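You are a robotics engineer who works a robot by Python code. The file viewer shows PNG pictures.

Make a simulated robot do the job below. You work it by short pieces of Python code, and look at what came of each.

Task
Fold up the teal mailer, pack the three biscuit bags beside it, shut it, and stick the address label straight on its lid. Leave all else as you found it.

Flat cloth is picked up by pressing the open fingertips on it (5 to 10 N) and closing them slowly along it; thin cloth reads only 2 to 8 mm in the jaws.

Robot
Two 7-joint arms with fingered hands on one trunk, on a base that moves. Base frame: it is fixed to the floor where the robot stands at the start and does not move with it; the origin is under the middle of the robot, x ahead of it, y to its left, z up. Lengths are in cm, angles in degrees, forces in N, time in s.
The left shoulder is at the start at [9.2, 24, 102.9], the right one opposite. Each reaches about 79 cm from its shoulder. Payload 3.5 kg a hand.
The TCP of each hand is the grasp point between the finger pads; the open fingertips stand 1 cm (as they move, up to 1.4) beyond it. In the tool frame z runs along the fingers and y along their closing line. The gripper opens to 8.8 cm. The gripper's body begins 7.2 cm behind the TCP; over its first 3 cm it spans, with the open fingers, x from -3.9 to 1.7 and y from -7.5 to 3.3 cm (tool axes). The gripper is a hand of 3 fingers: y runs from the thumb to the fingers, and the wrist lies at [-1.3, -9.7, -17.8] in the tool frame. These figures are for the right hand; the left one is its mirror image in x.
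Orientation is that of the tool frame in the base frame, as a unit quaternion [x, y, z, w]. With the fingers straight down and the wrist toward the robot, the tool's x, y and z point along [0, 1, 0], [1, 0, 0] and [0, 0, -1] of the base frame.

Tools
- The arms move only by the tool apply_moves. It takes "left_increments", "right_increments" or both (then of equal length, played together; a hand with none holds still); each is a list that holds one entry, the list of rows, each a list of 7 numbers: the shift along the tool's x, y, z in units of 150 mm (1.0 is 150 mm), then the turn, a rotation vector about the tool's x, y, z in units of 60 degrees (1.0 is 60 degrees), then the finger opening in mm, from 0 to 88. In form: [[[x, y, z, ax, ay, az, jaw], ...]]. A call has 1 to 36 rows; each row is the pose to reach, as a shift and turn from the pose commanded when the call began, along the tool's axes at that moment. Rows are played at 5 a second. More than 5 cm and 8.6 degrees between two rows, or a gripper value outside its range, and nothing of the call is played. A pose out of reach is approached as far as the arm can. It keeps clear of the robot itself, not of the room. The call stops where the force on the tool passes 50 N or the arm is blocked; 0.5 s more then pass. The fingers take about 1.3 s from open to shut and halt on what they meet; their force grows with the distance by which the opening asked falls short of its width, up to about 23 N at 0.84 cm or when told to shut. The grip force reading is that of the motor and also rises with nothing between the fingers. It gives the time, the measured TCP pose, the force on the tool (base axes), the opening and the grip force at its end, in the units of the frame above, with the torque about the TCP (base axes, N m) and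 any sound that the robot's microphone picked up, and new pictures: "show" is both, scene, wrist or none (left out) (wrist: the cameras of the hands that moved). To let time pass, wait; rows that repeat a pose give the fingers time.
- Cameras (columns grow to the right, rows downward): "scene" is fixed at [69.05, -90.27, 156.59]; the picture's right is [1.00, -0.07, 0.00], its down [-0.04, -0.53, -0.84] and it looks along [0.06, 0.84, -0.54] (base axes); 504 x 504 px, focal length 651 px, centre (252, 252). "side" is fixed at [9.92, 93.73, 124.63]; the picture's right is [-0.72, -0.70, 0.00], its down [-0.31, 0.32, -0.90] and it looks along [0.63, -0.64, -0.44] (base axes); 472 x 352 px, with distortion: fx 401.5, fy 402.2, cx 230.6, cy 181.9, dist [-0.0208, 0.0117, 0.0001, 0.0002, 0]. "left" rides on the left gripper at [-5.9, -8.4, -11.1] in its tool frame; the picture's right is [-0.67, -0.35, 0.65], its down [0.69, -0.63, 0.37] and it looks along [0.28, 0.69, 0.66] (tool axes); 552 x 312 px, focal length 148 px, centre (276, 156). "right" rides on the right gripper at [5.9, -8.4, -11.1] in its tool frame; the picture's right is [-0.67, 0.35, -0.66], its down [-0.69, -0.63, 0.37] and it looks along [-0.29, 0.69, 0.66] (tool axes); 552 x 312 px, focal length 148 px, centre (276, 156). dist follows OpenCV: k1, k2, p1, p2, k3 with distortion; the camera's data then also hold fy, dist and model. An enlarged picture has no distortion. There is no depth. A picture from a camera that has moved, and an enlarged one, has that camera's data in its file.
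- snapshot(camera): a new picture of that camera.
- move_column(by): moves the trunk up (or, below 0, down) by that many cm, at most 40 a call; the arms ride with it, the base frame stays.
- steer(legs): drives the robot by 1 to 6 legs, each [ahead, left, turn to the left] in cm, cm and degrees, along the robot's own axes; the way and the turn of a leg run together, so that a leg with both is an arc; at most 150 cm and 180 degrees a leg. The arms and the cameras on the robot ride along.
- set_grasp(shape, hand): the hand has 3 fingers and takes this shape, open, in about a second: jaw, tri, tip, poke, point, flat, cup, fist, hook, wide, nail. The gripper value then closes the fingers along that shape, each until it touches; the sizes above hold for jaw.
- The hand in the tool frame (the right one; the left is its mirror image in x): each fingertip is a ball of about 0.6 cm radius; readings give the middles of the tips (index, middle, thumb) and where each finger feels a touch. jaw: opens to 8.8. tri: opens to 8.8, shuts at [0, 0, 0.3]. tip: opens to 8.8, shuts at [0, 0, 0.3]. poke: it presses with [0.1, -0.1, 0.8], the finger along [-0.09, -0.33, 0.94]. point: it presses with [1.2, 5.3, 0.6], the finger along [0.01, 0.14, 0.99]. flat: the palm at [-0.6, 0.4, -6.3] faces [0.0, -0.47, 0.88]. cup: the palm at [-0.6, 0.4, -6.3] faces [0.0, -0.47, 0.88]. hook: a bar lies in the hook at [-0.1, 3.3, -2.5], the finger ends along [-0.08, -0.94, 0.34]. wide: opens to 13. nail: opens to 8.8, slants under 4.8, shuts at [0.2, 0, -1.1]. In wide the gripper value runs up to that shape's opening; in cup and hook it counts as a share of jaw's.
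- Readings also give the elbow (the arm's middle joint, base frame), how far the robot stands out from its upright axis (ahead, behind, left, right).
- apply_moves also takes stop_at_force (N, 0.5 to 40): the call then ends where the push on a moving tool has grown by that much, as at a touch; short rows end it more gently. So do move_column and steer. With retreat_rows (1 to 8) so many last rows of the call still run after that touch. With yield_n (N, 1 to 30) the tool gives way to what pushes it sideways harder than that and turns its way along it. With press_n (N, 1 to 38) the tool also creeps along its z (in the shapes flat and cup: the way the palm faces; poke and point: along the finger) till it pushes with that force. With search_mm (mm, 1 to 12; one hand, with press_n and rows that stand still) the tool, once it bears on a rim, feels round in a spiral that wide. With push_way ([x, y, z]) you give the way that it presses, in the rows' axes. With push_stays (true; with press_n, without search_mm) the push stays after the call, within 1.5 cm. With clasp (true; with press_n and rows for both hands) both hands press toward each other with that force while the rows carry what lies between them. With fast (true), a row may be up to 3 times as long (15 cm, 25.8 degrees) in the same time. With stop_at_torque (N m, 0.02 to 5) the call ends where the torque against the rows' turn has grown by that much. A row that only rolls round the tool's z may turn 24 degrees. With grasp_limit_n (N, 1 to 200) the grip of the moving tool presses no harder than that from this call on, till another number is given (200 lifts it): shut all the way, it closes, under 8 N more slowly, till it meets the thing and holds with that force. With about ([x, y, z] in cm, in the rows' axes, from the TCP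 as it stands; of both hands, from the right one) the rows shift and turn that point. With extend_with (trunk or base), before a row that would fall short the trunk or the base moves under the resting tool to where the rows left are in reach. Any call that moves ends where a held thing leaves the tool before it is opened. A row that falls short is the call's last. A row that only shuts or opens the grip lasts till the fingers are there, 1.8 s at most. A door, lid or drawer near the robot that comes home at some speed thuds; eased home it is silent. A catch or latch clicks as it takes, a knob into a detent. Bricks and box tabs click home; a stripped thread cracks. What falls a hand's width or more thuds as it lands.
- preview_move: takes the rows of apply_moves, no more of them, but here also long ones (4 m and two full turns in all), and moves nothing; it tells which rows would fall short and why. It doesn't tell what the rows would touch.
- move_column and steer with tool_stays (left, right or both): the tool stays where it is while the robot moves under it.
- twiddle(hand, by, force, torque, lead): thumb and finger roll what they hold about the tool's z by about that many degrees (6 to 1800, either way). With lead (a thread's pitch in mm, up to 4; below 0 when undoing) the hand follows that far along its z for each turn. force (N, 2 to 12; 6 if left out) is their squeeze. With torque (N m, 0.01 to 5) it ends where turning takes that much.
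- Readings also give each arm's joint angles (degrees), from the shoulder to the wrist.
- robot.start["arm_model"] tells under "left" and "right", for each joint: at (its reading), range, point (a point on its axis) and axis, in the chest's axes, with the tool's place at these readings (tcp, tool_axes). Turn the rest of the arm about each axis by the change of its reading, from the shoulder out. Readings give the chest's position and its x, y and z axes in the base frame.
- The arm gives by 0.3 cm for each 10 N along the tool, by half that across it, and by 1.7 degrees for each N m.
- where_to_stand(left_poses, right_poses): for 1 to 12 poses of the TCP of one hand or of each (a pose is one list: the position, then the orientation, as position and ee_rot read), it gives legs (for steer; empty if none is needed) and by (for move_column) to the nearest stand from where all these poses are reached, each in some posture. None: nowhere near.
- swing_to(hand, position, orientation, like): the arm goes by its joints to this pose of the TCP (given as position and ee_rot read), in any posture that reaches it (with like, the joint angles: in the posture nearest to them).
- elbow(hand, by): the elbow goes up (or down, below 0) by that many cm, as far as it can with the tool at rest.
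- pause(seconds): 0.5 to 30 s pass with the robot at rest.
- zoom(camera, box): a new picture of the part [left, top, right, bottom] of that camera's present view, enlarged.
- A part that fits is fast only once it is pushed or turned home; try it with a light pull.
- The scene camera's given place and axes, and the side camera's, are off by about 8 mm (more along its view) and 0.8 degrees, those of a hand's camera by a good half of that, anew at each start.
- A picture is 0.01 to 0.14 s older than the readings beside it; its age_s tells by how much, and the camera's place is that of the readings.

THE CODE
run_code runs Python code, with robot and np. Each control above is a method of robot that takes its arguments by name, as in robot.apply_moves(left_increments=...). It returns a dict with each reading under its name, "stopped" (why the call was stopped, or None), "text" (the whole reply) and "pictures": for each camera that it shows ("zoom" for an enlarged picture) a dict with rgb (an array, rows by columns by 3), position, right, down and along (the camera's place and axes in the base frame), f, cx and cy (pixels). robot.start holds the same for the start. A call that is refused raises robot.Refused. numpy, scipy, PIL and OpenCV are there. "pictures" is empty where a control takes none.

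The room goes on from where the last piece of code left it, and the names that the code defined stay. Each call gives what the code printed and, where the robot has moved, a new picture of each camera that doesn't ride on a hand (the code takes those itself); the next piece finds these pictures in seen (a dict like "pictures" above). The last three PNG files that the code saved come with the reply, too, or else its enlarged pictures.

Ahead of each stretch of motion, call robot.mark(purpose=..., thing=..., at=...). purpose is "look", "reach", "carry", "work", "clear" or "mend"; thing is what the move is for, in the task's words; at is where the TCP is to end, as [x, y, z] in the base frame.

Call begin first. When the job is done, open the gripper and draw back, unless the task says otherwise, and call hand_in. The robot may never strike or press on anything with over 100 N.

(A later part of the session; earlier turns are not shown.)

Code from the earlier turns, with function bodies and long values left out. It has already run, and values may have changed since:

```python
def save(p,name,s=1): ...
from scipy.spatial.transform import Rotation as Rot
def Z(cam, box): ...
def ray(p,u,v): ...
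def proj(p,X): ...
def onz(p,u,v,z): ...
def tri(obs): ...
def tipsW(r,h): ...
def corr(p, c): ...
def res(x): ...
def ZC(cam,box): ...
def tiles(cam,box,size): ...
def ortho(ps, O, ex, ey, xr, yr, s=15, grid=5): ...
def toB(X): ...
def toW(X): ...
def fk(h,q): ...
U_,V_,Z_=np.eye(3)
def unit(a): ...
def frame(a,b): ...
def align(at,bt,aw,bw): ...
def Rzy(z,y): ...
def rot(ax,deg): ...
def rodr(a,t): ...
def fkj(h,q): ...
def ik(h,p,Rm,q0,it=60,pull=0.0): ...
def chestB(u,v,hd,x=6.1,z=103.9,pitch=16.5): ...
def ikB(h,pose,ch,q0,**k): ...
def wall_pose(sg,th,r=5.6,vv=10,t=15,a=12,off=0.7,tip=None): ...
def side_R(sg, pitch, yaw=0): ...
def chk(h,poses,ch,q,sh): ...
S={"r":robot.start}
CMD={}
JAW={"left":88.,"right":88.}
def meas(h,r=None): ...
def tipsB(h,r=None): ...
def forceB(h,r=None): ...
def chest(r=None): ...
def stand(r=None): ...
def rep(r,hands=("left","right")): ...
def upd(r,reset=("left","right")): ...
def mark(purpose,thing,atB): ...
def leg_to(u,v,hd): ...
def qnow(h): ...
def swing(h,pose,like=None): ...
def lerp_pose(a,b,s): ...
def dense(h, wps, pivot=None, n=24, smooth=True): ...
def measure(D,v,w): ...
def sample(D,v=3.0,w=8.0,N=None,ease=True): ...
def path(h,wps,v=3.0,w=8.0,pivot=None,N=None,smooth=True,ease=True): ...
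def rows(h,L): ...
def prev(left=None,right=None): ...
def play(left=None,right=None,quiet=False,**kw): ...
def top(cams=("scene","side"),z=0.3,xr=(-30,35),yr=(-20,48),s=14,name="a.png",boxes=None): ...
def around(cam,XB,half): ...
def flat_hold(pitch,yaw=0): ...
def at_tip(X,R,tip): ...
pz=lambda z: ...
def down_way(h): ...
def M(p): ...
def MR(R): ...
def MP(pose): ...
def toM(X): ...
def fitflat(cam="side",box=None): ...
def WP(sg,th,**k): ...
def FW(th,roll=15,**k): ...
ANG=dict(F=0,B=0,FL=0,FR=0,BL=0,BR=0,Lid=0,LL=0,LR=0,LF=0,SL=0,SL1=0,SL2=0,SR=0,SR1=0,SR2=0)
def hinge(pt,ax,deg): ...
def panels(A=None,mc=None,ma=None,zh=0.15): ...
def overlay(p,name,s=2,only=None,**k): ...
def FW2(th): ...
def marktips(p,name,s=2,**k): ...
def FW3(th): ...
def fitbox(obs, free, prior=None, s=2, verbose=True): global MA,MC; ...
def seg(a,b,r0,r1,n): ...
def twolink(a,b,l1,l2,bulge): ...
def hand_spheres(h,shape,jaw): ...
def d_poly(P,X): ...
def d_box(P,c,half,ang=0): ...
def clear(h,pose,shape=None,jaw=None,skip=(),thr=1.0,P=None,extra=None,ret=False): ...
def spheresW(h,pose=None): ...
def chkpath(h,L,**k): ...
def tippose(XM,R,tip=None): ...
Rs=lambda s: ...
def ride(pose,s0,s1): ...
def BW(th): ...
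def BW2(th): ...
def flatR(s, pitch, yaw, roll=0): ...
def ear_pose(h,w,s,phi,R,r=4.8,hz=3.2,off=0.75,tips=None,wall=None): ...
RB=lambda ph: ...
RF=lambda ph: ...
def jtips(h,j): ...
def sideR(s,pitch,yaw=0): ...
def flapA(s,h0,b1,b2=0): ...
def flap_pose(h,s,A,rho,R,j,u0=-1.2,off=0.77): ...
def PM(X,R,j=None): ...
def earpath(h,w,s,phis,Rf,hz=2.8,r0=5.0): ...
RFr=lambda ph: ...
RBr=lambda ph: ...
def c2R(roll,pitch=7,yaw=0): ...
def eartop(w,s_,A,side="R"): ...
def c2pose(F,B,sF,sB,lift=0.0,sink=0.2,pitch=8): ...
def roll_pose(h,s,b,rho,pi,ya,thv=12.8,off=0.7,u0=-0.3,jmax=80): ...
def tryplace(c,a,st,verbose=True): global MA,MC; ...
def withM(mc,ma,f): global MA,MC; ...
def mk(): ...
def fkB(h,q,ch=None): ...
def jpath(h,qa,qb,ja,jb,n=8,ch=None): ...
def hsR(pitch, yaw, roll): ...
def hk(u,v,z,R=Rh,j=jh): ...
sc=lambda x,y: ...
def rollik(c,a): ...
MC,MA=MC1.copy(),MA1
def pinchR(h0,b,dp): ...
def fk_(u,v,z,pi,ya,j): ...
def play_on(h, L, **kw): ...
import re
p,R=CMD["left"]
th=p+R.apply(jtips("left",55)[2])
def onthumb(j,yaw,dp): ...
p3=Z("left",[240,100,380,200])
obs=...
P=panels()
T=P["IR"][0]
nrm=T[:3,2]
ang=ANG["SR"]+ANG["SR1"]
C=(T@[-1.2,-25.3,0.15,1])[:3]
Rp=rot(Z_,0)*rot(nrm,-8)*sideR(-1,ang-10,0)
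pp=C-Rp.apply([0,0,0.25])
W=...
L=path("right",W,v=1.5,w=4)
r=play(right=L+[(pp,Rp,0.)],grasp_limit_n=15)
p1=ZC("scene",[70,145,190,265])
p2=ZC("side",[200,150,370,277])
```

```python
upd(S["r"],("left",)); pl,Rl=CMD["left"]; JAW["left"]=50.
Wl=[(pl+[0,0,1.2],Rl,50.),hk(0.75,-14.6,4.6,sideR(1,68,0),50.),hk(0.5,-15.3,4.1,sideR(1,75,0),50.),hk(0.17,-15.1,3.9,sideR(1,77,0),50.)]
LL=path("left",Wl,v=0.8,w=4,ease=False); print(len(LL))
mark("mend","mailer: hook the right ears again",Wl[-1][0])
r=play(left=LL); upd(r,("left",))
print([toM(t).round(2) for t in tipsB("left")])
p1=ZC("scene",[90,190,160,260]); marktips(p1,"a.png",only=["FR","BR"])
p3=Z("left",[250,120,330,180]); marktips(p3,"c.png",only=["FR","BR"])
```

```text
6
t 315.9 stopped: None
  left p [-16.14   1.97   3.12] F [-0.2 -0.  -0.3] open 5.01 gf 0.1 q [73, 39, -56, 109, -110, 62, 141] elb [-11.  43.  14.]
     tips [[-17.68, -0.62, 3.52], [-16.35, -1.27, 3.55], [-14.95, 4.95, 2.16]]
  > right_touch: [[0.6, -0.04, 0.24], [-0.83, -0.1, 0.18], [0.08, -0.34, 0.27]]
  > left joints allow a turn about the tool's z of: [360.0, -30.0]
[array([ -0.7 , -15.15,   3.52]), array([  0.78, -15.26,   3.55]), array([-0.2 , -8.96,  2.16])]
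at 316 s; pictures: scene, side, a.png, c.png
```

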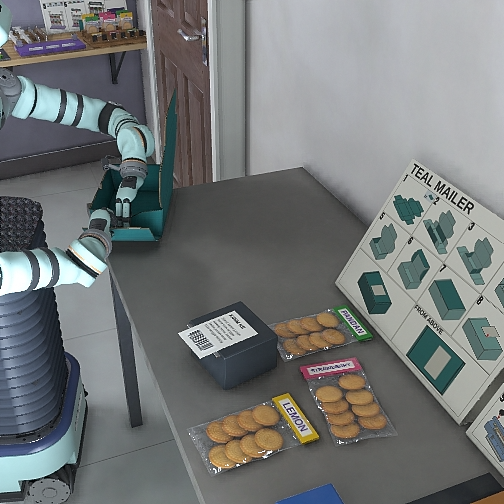

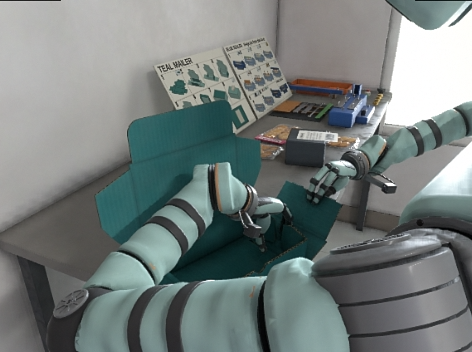

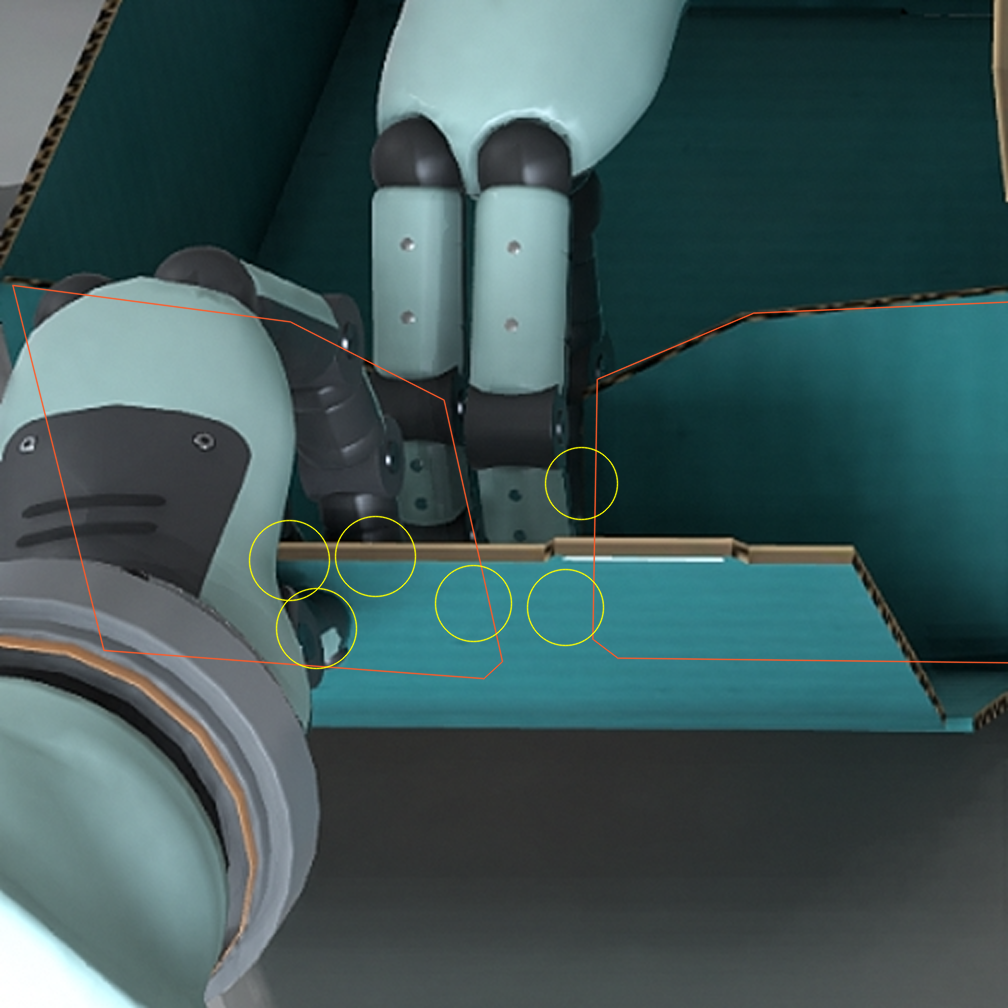

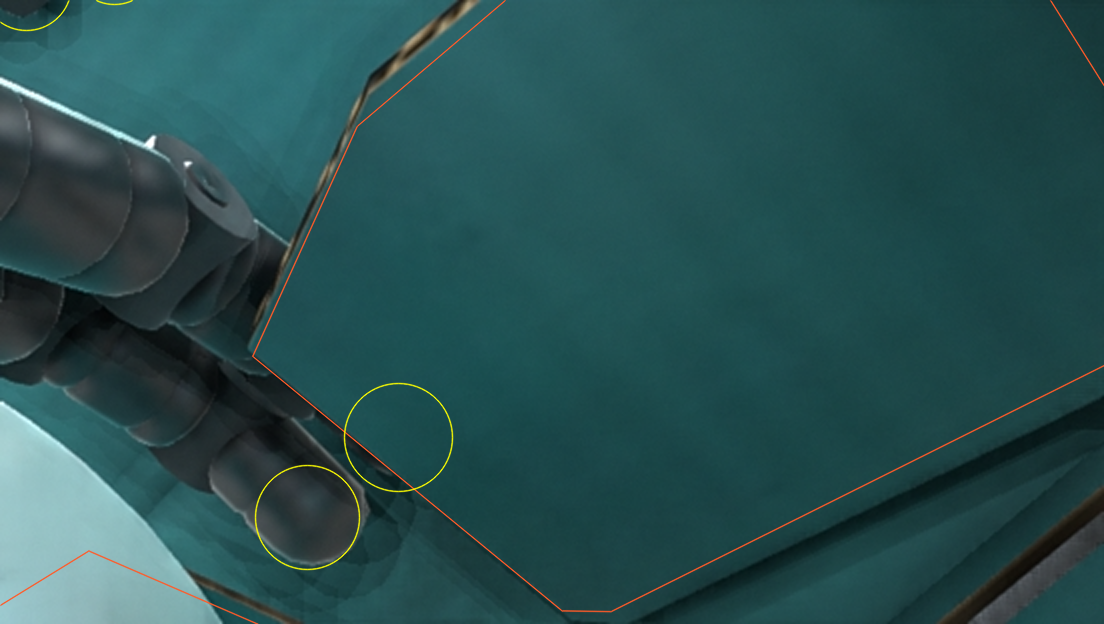

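```python
Wl=[hk(0.1,-14.3,3.1,sideR(1,77,0),50.),hk(0.1,-13.4,3.15,sideR(1,76,0),50.),hk(0.1,-12.7,3.7,sideR(1,70,0),50.),hk(0.1,-12.25,4.3,sideR(1,63,0),50.)]
mark("work","mailer: draw the right ears in",Wl[-1][0])
LL=path("left",Wl,v=0.65,w=3.5,ease=False); print(len(LL))
r=play(left=LL,quiet=True); print(r["stopped"],[toM(t).round(2) for t in tipsB("left")])
upd(r,("left",))
r=play_on("left",[CMD["left"]+(50.,)]*4,press_n=12,push_way=down_way("left"),push_stays=True); rep(r)
ANG.update(FR=91,BR=91)
print([toM(t).round(2) for t in tipsB("left")])
p1=ZC("scene",[70,145,190,265]); p2=ZC("side",[200,150,370,277]); marktips(p1,"a.png",only=["SR","IR","FR","BR"]); marktips(p2,"b.png",only=["SR","IR","FR","BR"])
p3=Z("left",[240,100,380,200]); save(p3,"c.png",2)
```

```text
7
None [array([ -0.44, -12.18,   4.47]), array([  1.05, -12.19,   4.39]), array([ 0.04, -6.49,  1.56])]
t 319.0 stopped: None
  left p [-14.78   4.69   2.51] F [ 0.6  4.5 12.6] open 4.91 gf 0.0 q [60, 43, -48, 110, -97, 55, 124] elb [-14.  47.  11.]
     tips [[-16.32, 2.17, 3.73], [-14.93, 1.62, 3.64], [-13.85, 7.1, 0.85]]
  right p [-20.81  -7.1    8.24] F [1.8 0.1 0.4] open 0.02 gf 15.3 q [31, 91, -40, 126, 0, 40, 41] elb [-53. -37.  24.]
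     tips [[-21.11, -6.41, 8.22], [-19.93, -7.04, 8.41], [-20.92, -7.2, 7.61]]
  > left_mean force: [0.33, 1.88, 7.51]
  > left_still pressing with: 12
  > left_touch: [[-1.24, 3.54, -1.61], -, [-0.35, -3.3, 1.0]]
  > right_mean force: [0.88, 0.2, -0.08]
  > right_touch: [[0.67, 0.01, 0.36], [-0.84, 0.1, 0.28], [0.17, -0.33, 0.24]]
  > left joints allow a turn about the tool's z of: [260.0, -50.0]
[array([ -0.45, -12.05,   3.73]), array([  1.04, -12.06,   3.64]), array([ 0.04, -6.55,  0.85])]
at 319 s; pictures: scene, side, a.png, b.png, c.png
```

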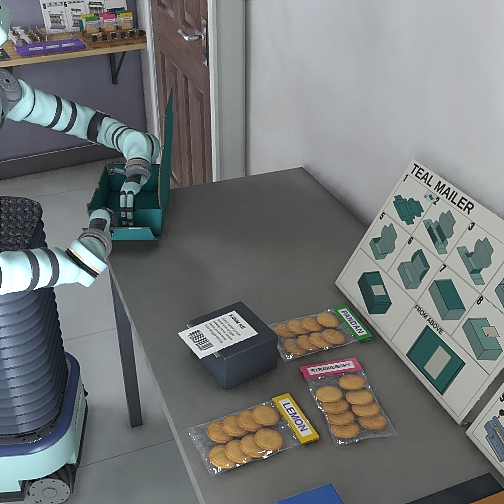

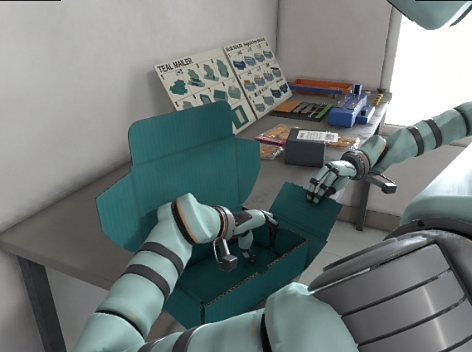

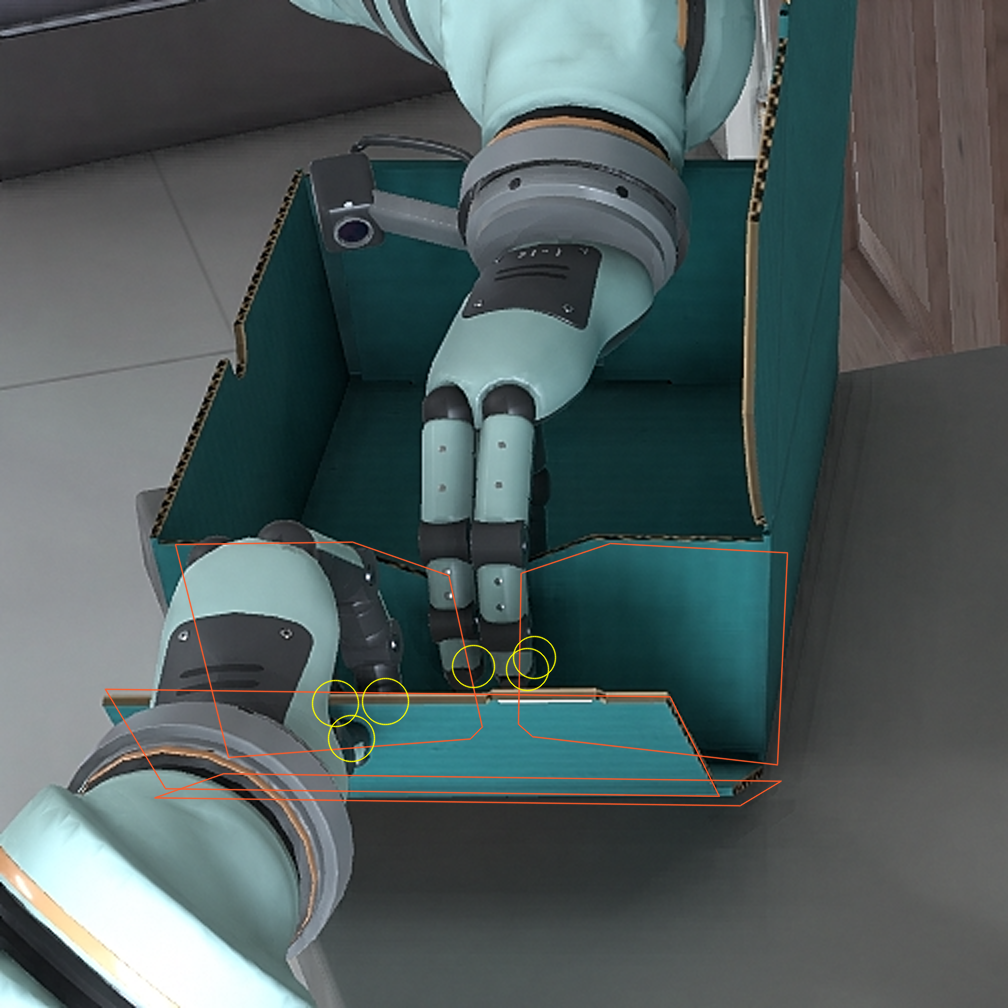

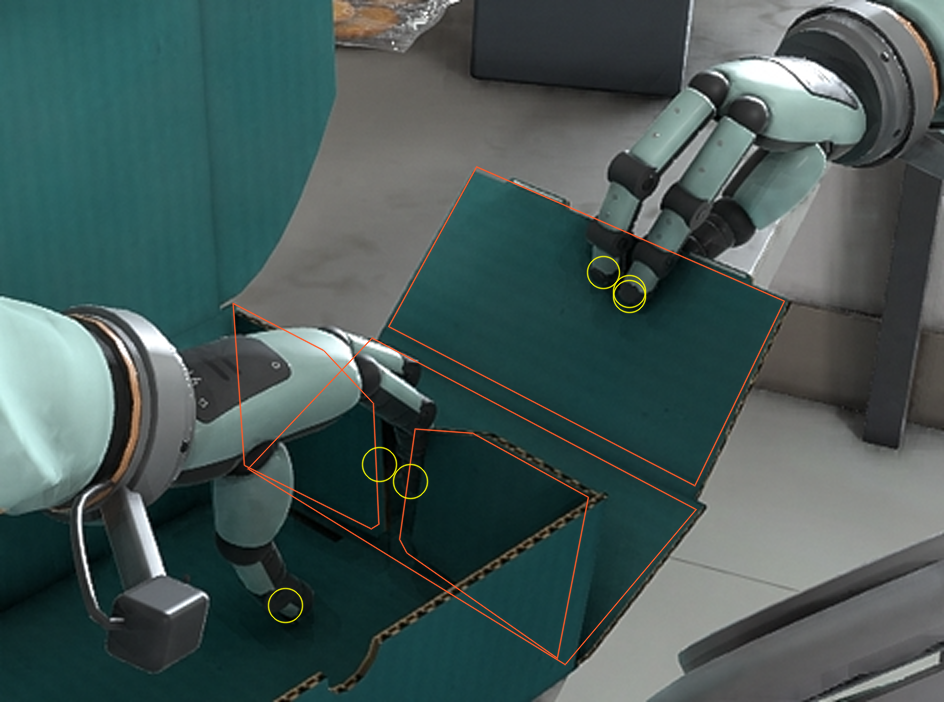

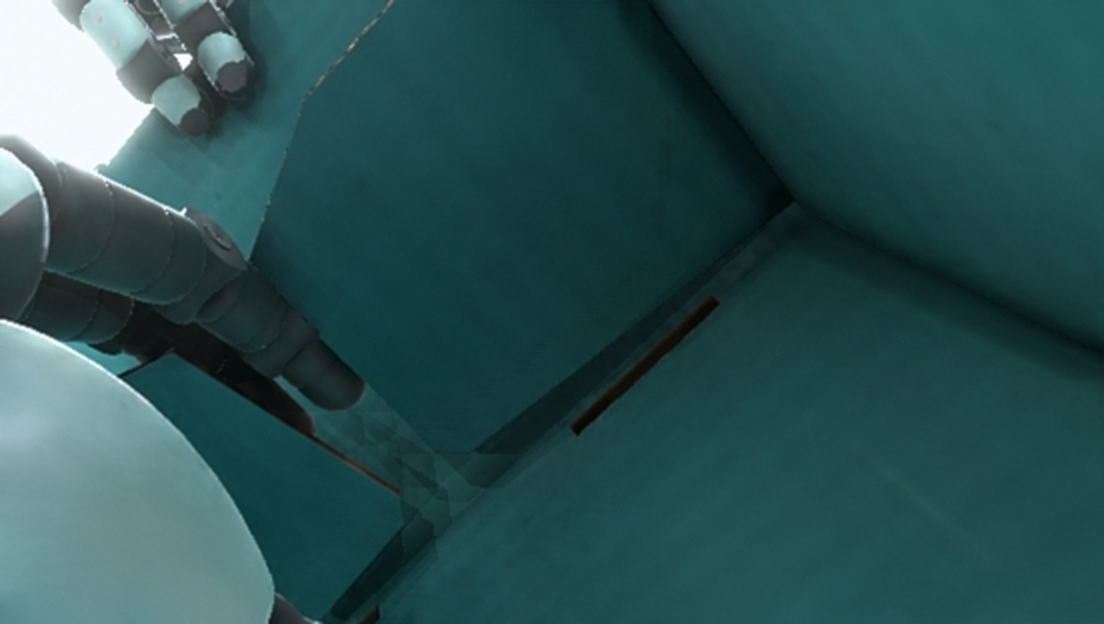

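```python
MC[2]=0.14
obs=[(p1,668,694,"IR",7.1,-27.1),(p1,104,700,"IR",-7.1,-27.1),(p1,734,793,"SR",7.75,-19.3),(p1,763,768,"SR",7.75,-12),(p1,768,535,"B",14.85,-11.7),(p1,153,536,"F",-14.9,-11.7),(p1,300,172,"F",-14.9,11.7),(p2,477,167,"IR",7.1,-27.1),(p2,788,302,"IR",-7.1,-27.1),(p2,704,507,"SR",-7.75,-19.3),(p2,603,495,"F",-14.9,-11.7),(p2,578,664,"SR",-7.75,-12),(p1,596,536,"BR",14.35,-16.5),(p2,489,433,"FR",-14.35,-16.5)]
fitbox(obs,["u","v","a","SR","SR1","FR","BR","F","B"]); MC[2]=0
print([toM(t).round(2) for t in tipsB("left")])
pr_,Rr=meas("right"); upd(S["r"],("right",))
T0=panels()["IR"][0]; Cp=pr_+Rr.apply([0,0,0.28]); loc=np.linalg.inv(T0)@np.r_[Cp,1]; print(loc.round(2))
e1=MR(Rot.identity()).apply(U_)
W=[pinchR(*k) for k in [(35,24,4),(46,23,9),(57,22,14)]]
print(clear("right",W[-1],P=panels(dict(ANG,SR=57,SR1=22)),extra=spheresW("left"),thr=1.5))
L=path("right",W,v=1.2,w=4); print(len(L)); prev(right=L)
mark("work","mailer: raise the right side wall",W[-1][0])
r=play(right=L,stop_at_force=8); rep(r,["left"])
ANG.update(SR=57,SR1=22)
p1=ZC("scene",[70,145,190,265]); p2=ZC("side",[200,150,370,277]); marktips(p1,"a.png",only=["SR","IR","FR","BR"]); marktips(p2,"b.png",only=["SR","IR","FR","BR"])
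```

```text
{'u': np.float64(-12.23), 'v': np.float64(13.66), 'a': np.float64(-19.48), 'SR': np.float64(26.11), 'SR1': np.float64(23.41), 'FR': np.float64(88.3), 'BR': np.float64(91.12), 'F': np.float64(84.17), 'B': np.float64(84.28)} res cm [0.06 0.08 0.01 0.1  0.07 0.01 0.06 0.14 0.12 0.01 0.09 0.06 0.09 0.01]
[array([ -0.02, -12.19,   3.73]), array([  1.47, -12.25,   3.64]), array([ 0.67, -6.71,  0.85])]
[ -1.12 -25.25   0.41   1.  ]
{'IR': ('thumbtip', -0.4)}
7
every row is in reach
right fingertips at the last pose, as now bent (base frame): [[47.0, 37.8, 90.3], [48.4, 37.7, 90.5], [47.5, 37.0, 89.8]]
t 322.4 stopped: None
  right p [-19.01  -2.19  12.29] F [-0.7 -0.1 -2.6] open 0.02 gf 15.4 q [71, 94, -65, 136, -22, 18, 87] elb [-48. -36.  30.]
     tips [[-19.31, -1.52, 12.13], [-18.18, -1.9, 12.43], [-19.29, -2.55, 11.69]]
  > left_still pressing with: 12
  > left_touch: [[-1.25, 3.23, -1.52], -, [-0.47, -2.63, 1.04]]
  > right_touch: [[0.7, 0.0, 0.26], [-0.77, 0.1, 0.19], [0.18, -0.31, 0.21]]
  > right joints allow a turn about the tool's z of: [20.0, -200.0]
t 322.4 stopped: None
  left p [-14.88   4.59   2.28] F [0.9 1.2 5.1] open 3.98 gf 2.4 q [59, 43, -48, 110, -97, 54, 124] elb [-15.  48.  10.]
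     tips [[-16.18, 2.47, 3.18], [-15.04, 1.81, 3.26], [-14.18, 6.41, 1.05]]
  > left_still pressing with: 12
  > left_touch: [[-1.25, 3.23, -1.52], -, [-0.47, -2.63, 1.04]]
  > right_touch: [[0.7, 0.0, 0.26], [-0.77, 0.1, 0.19], [0.18, -0.31, 0.21]]
  > right joints allow a turn about the tool's z of: [20.0, -200.0]
at 323 s; pictures: scene, side, a.png, b.png
```

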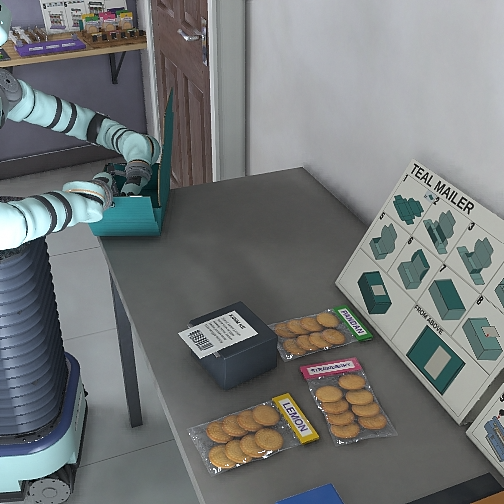

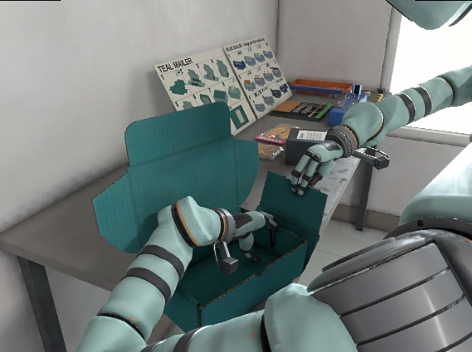

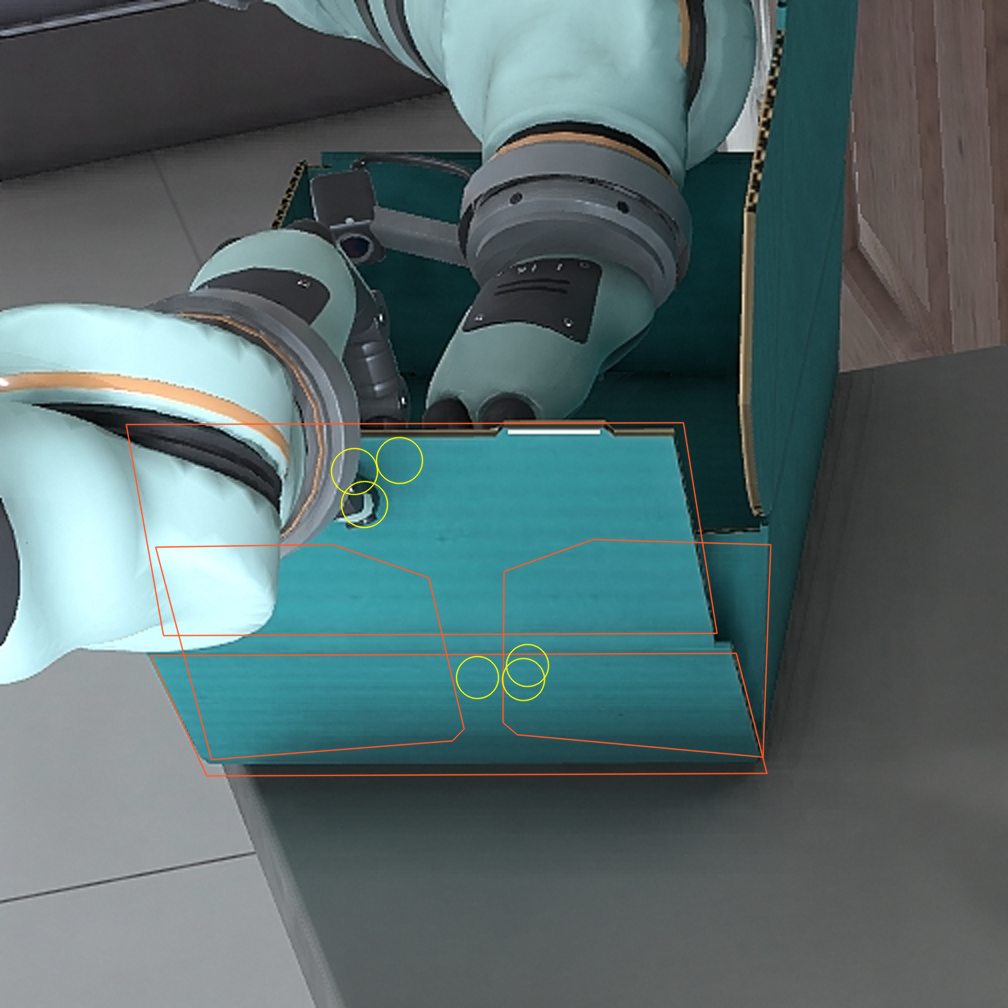

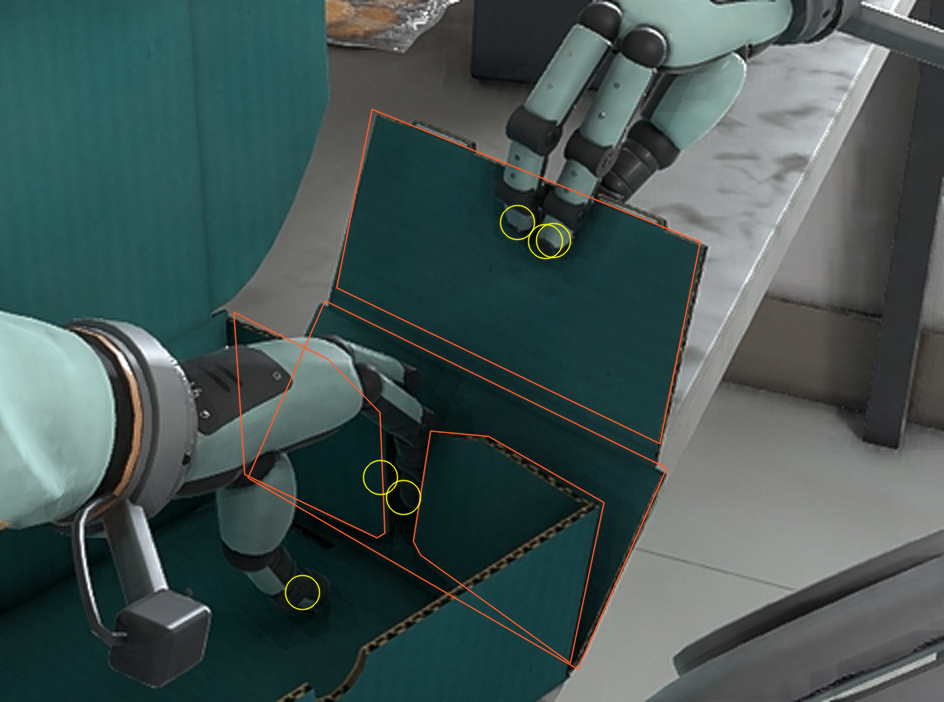

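```python
LR=path("right",[pinchR(50,19,11)],v=1.2,w=4,ease=False); print(len(LR))
upd(S["r"],("left",)); JAW["left"]=40.; pl,Rl=CMD["left"]
Wl=[(pl+[0,0,1.3],Rl,41.),hk(0.6,-12.6,6.2,sideR(1,66,0),42.),hk(0.6,-12.1,9.2,sideR(1,70,0),40.),hk(0.5,-7,10.0,sideR(1,77,0),26.),PM([0.3,0.3,7],sideR(1,85,0),10.),PM([0.3,2.4,2.8],sideR(1,88,0),4.)]
LL=path("left",Wl,v=2.0,w=5); print(len(LL)); ANG.update(SR=50,SR1=19)
LL=[(pl,Rl,40.)]+LL
chkpath("left",LL,extra=spheresW("right",LR[-1]),thr=0.5)
mark("reach","mailer: hold its base down",Wl[-1][0])
r=play(left=LL,right=LR,quiet=True); print(r["stopped"])
if r["stopped"]:
    n=int(re.search(r"row (\d+)",r["stopped"]).group(1)); r=play_on("left",LL[n:]); print(r["stopped"])
if not r["stopped"]:
    r=play_on("left",[CMD["left"]+(4.,)]*5,press_n=14,push_way=down_way("left"),push_stays=True); rep(r)
ANG.update(FR=82,BR=82)
p1=ZC("scene",[70,145,190,265]); p2=ZC("side",[200,150,370,277]); marktips(p1,"a.png",only=["SR","IR","FR","BR"]); marktips(p2,"b.png",only=["SR","IR","FR","BR"])
```

```text
2
13
   row 0 {'base': ('thumbtip', -0.0), 'FR': ('index', -0.2), 'BR': ('middle', -0.5), 'table': ('thumbtip', 0.3)}
   row 1 {'FR': ('index', -0.1), 'BR': ('middle', -0.4)}
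   row 2 {'FR': ('index', 0.1), 'BR': ('middle', 0.2)}
None
t 327.5 stopped: None
  left p [-11.39  15.61   1.58] F [-0.4  0.7 13.3] open 0.49 gf 0.1 q [68, 60, -53, 117, -105, 69, 130] elb [-14.  53.  18.]
     tips [[-12.09, 15.01, 1.3], [-10.79, 14.59, 1.34], [-11.18, 16.27, 1.32]]
  right p [-19.67  -3.6   11.3 ] F [ 1.8  2.9 -5. ] open 0.02 gf 15.3 q [57, 94, -55, 134, -13, 23, 72] elb [-49. -36.  28.]
     tips [[-20.06, -2.83, 11.09], [-18.82, -3.51, 11.52], [-20.05, -3.83, 10.65]]
  > left_mean force: [0.14, -0.34, 8.3]
  > left_still pressing with: 14
  > left_touch: [[-0.82, 0.86, 1.02], [0.59, 0.58, 1.02], [-0.31, -0.83, 0.82]]
  > right_mean force: [0.33, 1.85, -3.15]
  > right_touch: [[0.7, 0.03, 0.32], [-0.68, 0.02, 0.15], [0.33, -0.34, 0.35]]
  > left joints allow a turn about the tool's z of: [360.0, -40.0]
at 327 s; pictures: scene, side, a.png, b.png
```

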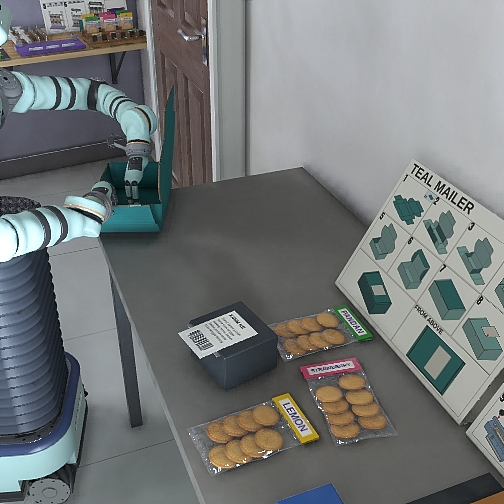

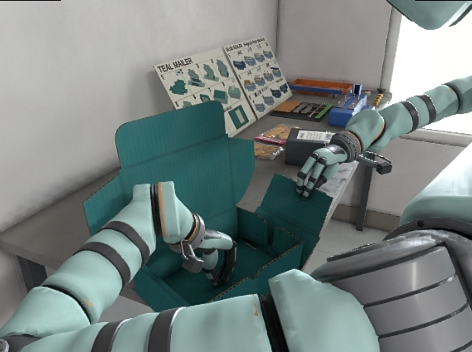

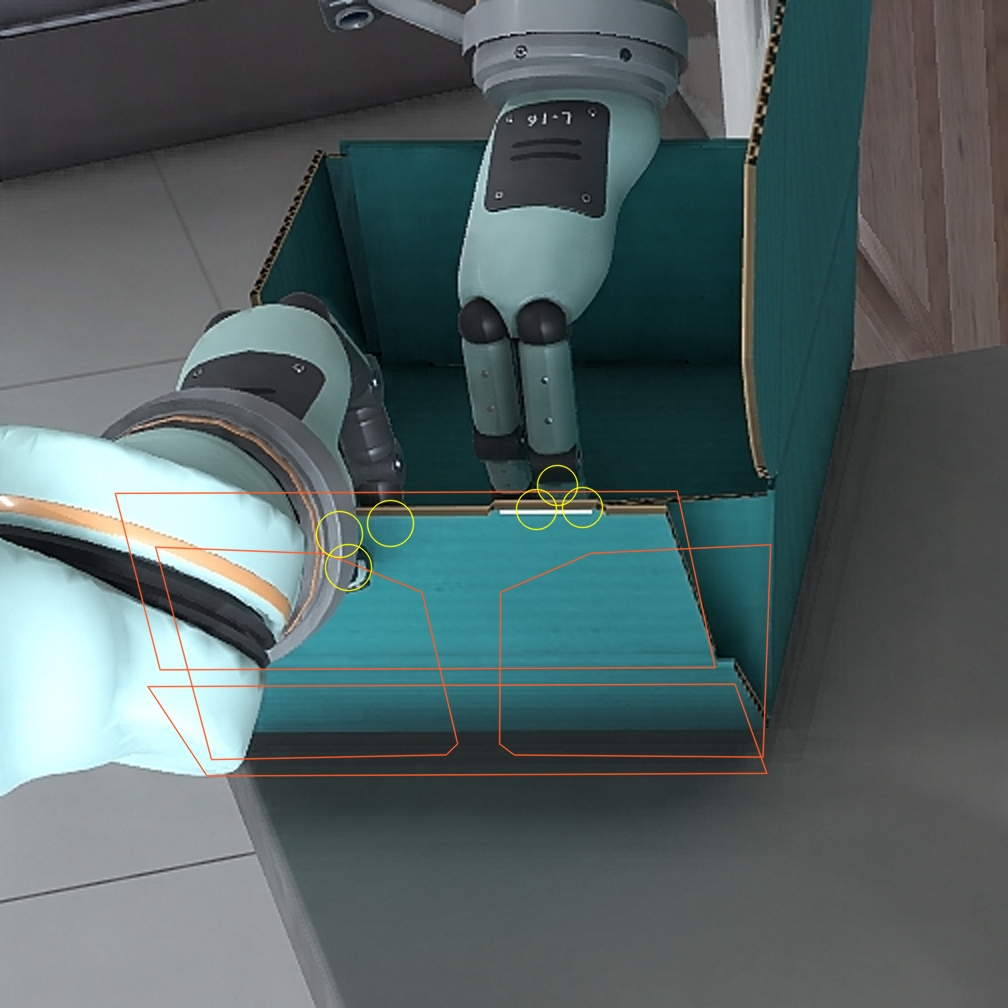

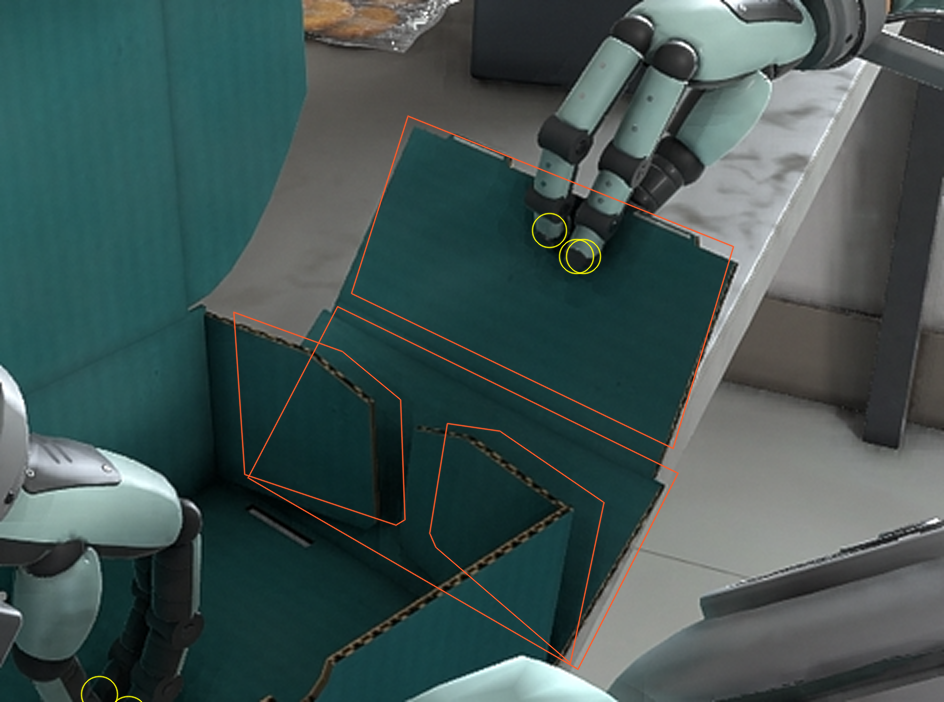

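```python
MC[2]=0.5
obs=[(p1,667,510,"IR",7.1,-27.1),(p1,736,663,"SR",7.75,-19.3),(p1,767,722,"SR",7.75,-12),(p1,772,487,"B",14.85,-11.7),(p2,415,128,"IR",7.1,-27.1),(p2,738,264,"IR",-7.1,-27.1),(p2,662,486,"SR",-7.75,-19.3),(p2,326,312,"SR",7.75,-19.3),(p2,571,509,"F",-14.9,-11.7),(p2,204,309,"B",14.85,-11.7),(p2,374,402,"BR",13.1,-18.9),(p2,416,428,"FR",-13.1,-18.9)]
fitbox(obs,["u","v","z","a","SR","SR1","FR","BR"])
pr_,Rr=meas("right"); upd(S["r"],("right",))
T0=panels(mc=MC-[0,0,0.14])["IR"][0]; Cp=pr_+Rr.apply([0,0,0.28]); loc=np.linalg.inv(T0)@np.r_[Cp,1]; print(loc.round(2)); MC[2]=0
print([toM(t).round(2) for t in tipsB("left")], MR(Rot.identity()).inv().apply(Rr.apply(Z_)).round(2))
e1=MR(Rot.identity()).apply(U_)
W=[pinchR(*k) for k in [(50,20,2),(60,22,7),(70,24,12),(80,25,16),(89,27,20),(91,32,22)]]
print([toM(w[0]).round(1) for w in W],toM(pr_).round(1))
print(clear("right",W[-1],P=panels(dict(ANG,SR=91,SR1=32)),extra=spheresW("left"),thr=1.5))
L=path("right",W,v=1.1,w=4); print(len(L)); prev(right=L)
q=qnow("right")
for ps in W: q,e,J=ikB("right",ps[:2],chest(),q); print(q.round(),round(e,2))
```

```text
{'u': np.float64(-11.55), 'v': np.float64(15.26), 'z': np.float64(0.68), 'a': np.float64(-20.49), 'SR': np.float64(43.28), 'SR1': np.float64(16.32), 'FR': np.float64(82.28), 'BR': np.float64(80.73)} res cm [0.01 0.13 0.02 0.08 0.03 0.05 0.08 0.15 0.15 0.03 0.06 0.02]
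[ -0.95 -25.47   0.26   1.  ]
[array([-0.42, -0.43,  1.3 ]), array([ 0.95, -0.36,  1.34]), array([-0.  ,  1.07,  1.32])] [ 0.16  0.59 -0.79]
[array([ -1. , -18.9,  11.8]), array([ -1. , -16.5,  12.8]), array([ -1. , -14.1,  13.4]), array([ -1. , -11.7,  13.5]), array([-1. , -9.4, 13.2]), array([-1. , -8.5, 12.8])] [ -1.  -20.5  11.3]
{'IR': ('index', -0.6)}
13
every row is in reach
right fingertips at the last pose, as now bent (base frame): [[47.7, 48.0, 90.8], [49.0, 48.0, 91.2], [48.0, 47.0, 90.7]]
[ 68.  92. -64. 135. -21.  18.  84.] 0.01
[ 93.  90. -85. 137. -36.  12. 106.] 0.01
[ 119.   83. -108.  137.  -45.    6.  125.] 0.0
[ 133.   74. -121.  135.  -44.    0.  134.] 0.03
[ 141.   64. -127.  133.  -40.   -4.  139.] 0.02
[ 143.   60. -128.  131.  -38.   -5.  140.] 0.0
at 327 s; pictures: scene, side
```

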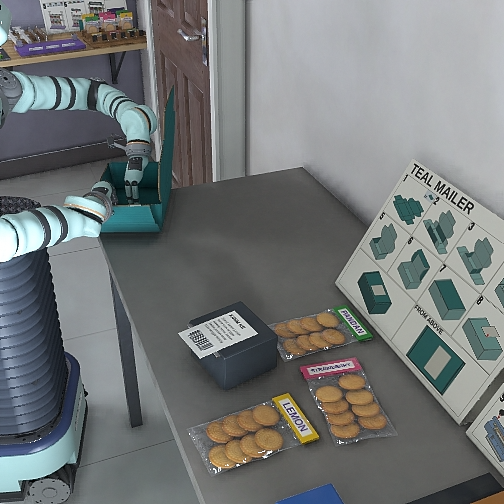

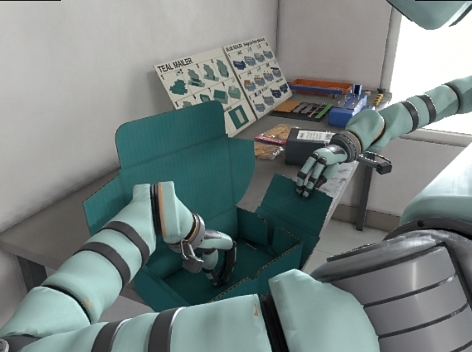

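```python
def thR(XM,pi,ya,j):
    R=sideR(-1,pi,ya); return (M(XM)-R.apply(jtips("right",j)[2]),R,float(j))
def onflap(h0,b,rho,u=-0.9,off=0.7):
    T=panels(dict(ANG,SR=h0,SR1=b))["IR"][0]; return toM((T@[u,-20-rho,0.15-off,1])[:3])
Wp=[pinchR(50,20,1),pinchR(60,23,3)]
Wt=[thR(onflap(64,26,5.3),54,11,24),thR(onflap(72,32,5.0),48,10,56),thR(onflap(81,38,4.6),42,9,80),thR(onflap(89,42,4.2),36,8,88),thR(onflap(90,46,3.6),31,8,88)]
Ws=[thR(onflap(89,38,1.2),24,8,88),thR([-0.9,-13.0,7.2],18,8,88),thR([-0.9,-13.3,5.0],14,8,88),thR([-0.9,-13.3,3.7],15,8,86)]
As=[(64,26),(72,32),(81,38),(89,42),(90,46),(89,38),(88,26),(85,26),(84,26)]
q=qnow("right")
for ps,(h0,b) in zip(Wp+Wt+Ws,[(50,20),(60,23)]+As):
    q,e,J=ikB("right",ps[:2],chest(),q)
    print((h0,b),toM(ps[0]+ps[1].apply(jtips("right",ps[2])[:2].mean(0))).round(1),q.round(),round(e,2),clear("right",ps,P=panels(flapA(-1,h0,b,0)),extra=spheresW("left"),thr=1.2))
L=path("right",Wp+Wt,v=1.0,w=3.5); print(len(L)); prev(right=L)
```

```text
(50, 20) [ -0.8 -18.3  12. ] [ 66.  92. -61. 135. -19.  18.  81.] 0.01 {'IR': ('thumbtip', -0.2)}
(60, 23) [ -0.8 -15.8  13. ] [ 81.  90. -74. 136. -27.  13.  96.] 0.01 {'IR': ('thumbtip', -0.3)}
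(64, 26) [ -0.1 -13.   14.8] [ 89.  87. -82. 138. -24.   3. 108.] 0.01 {'IR': ('thumbtip', -0.1)}
(72, 32) [ 0.2 -8.5 17.3] [ 83.  80. -73. 136. -22.  -1. 107.] 0.01 {'IR': ('thumbtip', -0.1)}
(81, 38) [ 0.3 -5.  19.1] [ 76.  73. -66. 134. -24.  -3. 106.] 0.01 {'IR': ('thumbtip', -0.1)}
(89, 42) [ 0.1 -3.5 19.6] [ 65.  65. -57. 131. -28.  -2. 104.] 0.01 {'IR': ('thumbtip', -0.1)}
(90, 46) [ 0.  -4.1 19.5] [ 54.  60. -48. 130. -33.   4. 100.] 0.01 {'IR': ('thumbtip', -0.1)}
(89, 38) [-0.1 -7.4 18.5] [ 36.  52. -33. 127. -39.  18.  89.] 0.0 {'IR': ('thumbtip', -0.1)}
(88, 26) [-0.2 -9.8 16.7] [ 26.  44. -25. 123. -40.  32.  77.] 0.02 {'FR': ('thumbtip', 0.7), 'SR': ('thumbtip', -0.0), 'IR': ('thumbtip', 0.6)}
(85, 26) [ -0.3 -10.7  14.7] [ 21.  39. -23. 118. -41.  41.  68.] 0.0 {'FR': ('thumbtip', 0.7), 'SR': ('thumbtip', 0.1), 'IR': ('indextip', -0.0), 'table': ('wrist', 0.2)}
(84, 26) [ -0.3 -10.6  13.2] [ 21.  38. -24. 117. -41.  42.  67.] 0.0 {'FR': ('thumbtip', 0.6), 'SR': ('thumbtip', 0.2), 'IR': ('middletip', -0.7), 'table': ('wrist', -0.7)}
19
every row is in reach
right fingertips at the last pose, as now bent (base frame): [[48.3, 49.8, 93.8], [49.6, 49.4, 94.0], [48.5, 49.1, 93.0]]
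at 327 s; pictures: scene, side
```

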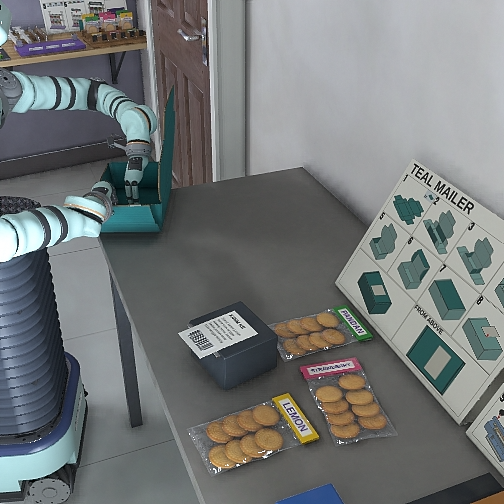

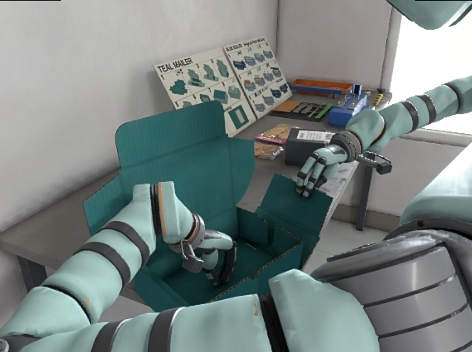

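```python
Wp=[pinchR(50,20,0),pinchR(60,23,0)]
Wt=[thR(onflap(64,26,5.2),49,10,24),thR(onflap(72,32,4.9),41,9,56),thR(onflap(81,38,4.5),35,8,80),thR(onflap(89,42,4.1),30,8,88),thR(onflap(90,47,3.7),28,8,88)]
L=path("right",Wp+Wt,v=1.0,w=3.5); print(len(L))
mark("work","mailer: push the right side wall upright",Wt[-1][0])
r=play_on("right",L,grasp_limit_n=200); rep(r)
ANG.update(SR=90,SR1=47,FR=90,BR=90)
print([toM(t).round(2) for t in tipsB("right")])
p1=ZC("scene",[70,135,190,255]); p2=ZC("side",[170,160,340,287]); marktips(p1,"a.png",only=["SR","IR","FR","BR"]); marktips(p2,"b.png",only=["SR","IR","FR","BR"])
pl_=robot.snapshot(camera="left")["pictures"]["left"]; save(pl_,"c.png",2)
```

```text
17
t 331.4 stopped: None
  left p [-11.47  15.47   1.23] F [-1.  -1.9 14. ] open 0.31 gf 0.1 q [68, 60, -54, 117, -105, 69, 130] elb [-13.  53.  18.]
     tips [[-12.24, 14.92, 0.83], [-10.87, 14.45, 0.99], [-11.23, 16.26, 0.8]]
  right p [-14.52   8.48  16.  ] F [-0.5 -0.5  2.3] open 8.68 gf 0.0 q [50, 59, -45, 130, -16, 6, 80] elb [-41. -32.  13.]
     tips [[-13.72, 10.82, 19.93], [-12.53, 10.26, 20.24], [-16.01, 5.83, 10.82]]
  > left_still pressing with: 14
  > left_touch: [-, -, [-0.24, -1.1, 1.09]]
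  > right_touch: [-, -, [0.4, -6.49, 0.01]]
  > right joints allow a turn about the tool's z of: [50.0, -230.0]
[array([-0.48, -4.93, 19.93]), array([ 0.83, -5.03, 20.24]), array([ -0.87, -10.4 ,  10.82])]
at 335 s; pictures: scene, side, a.png, b.png, c.png
```

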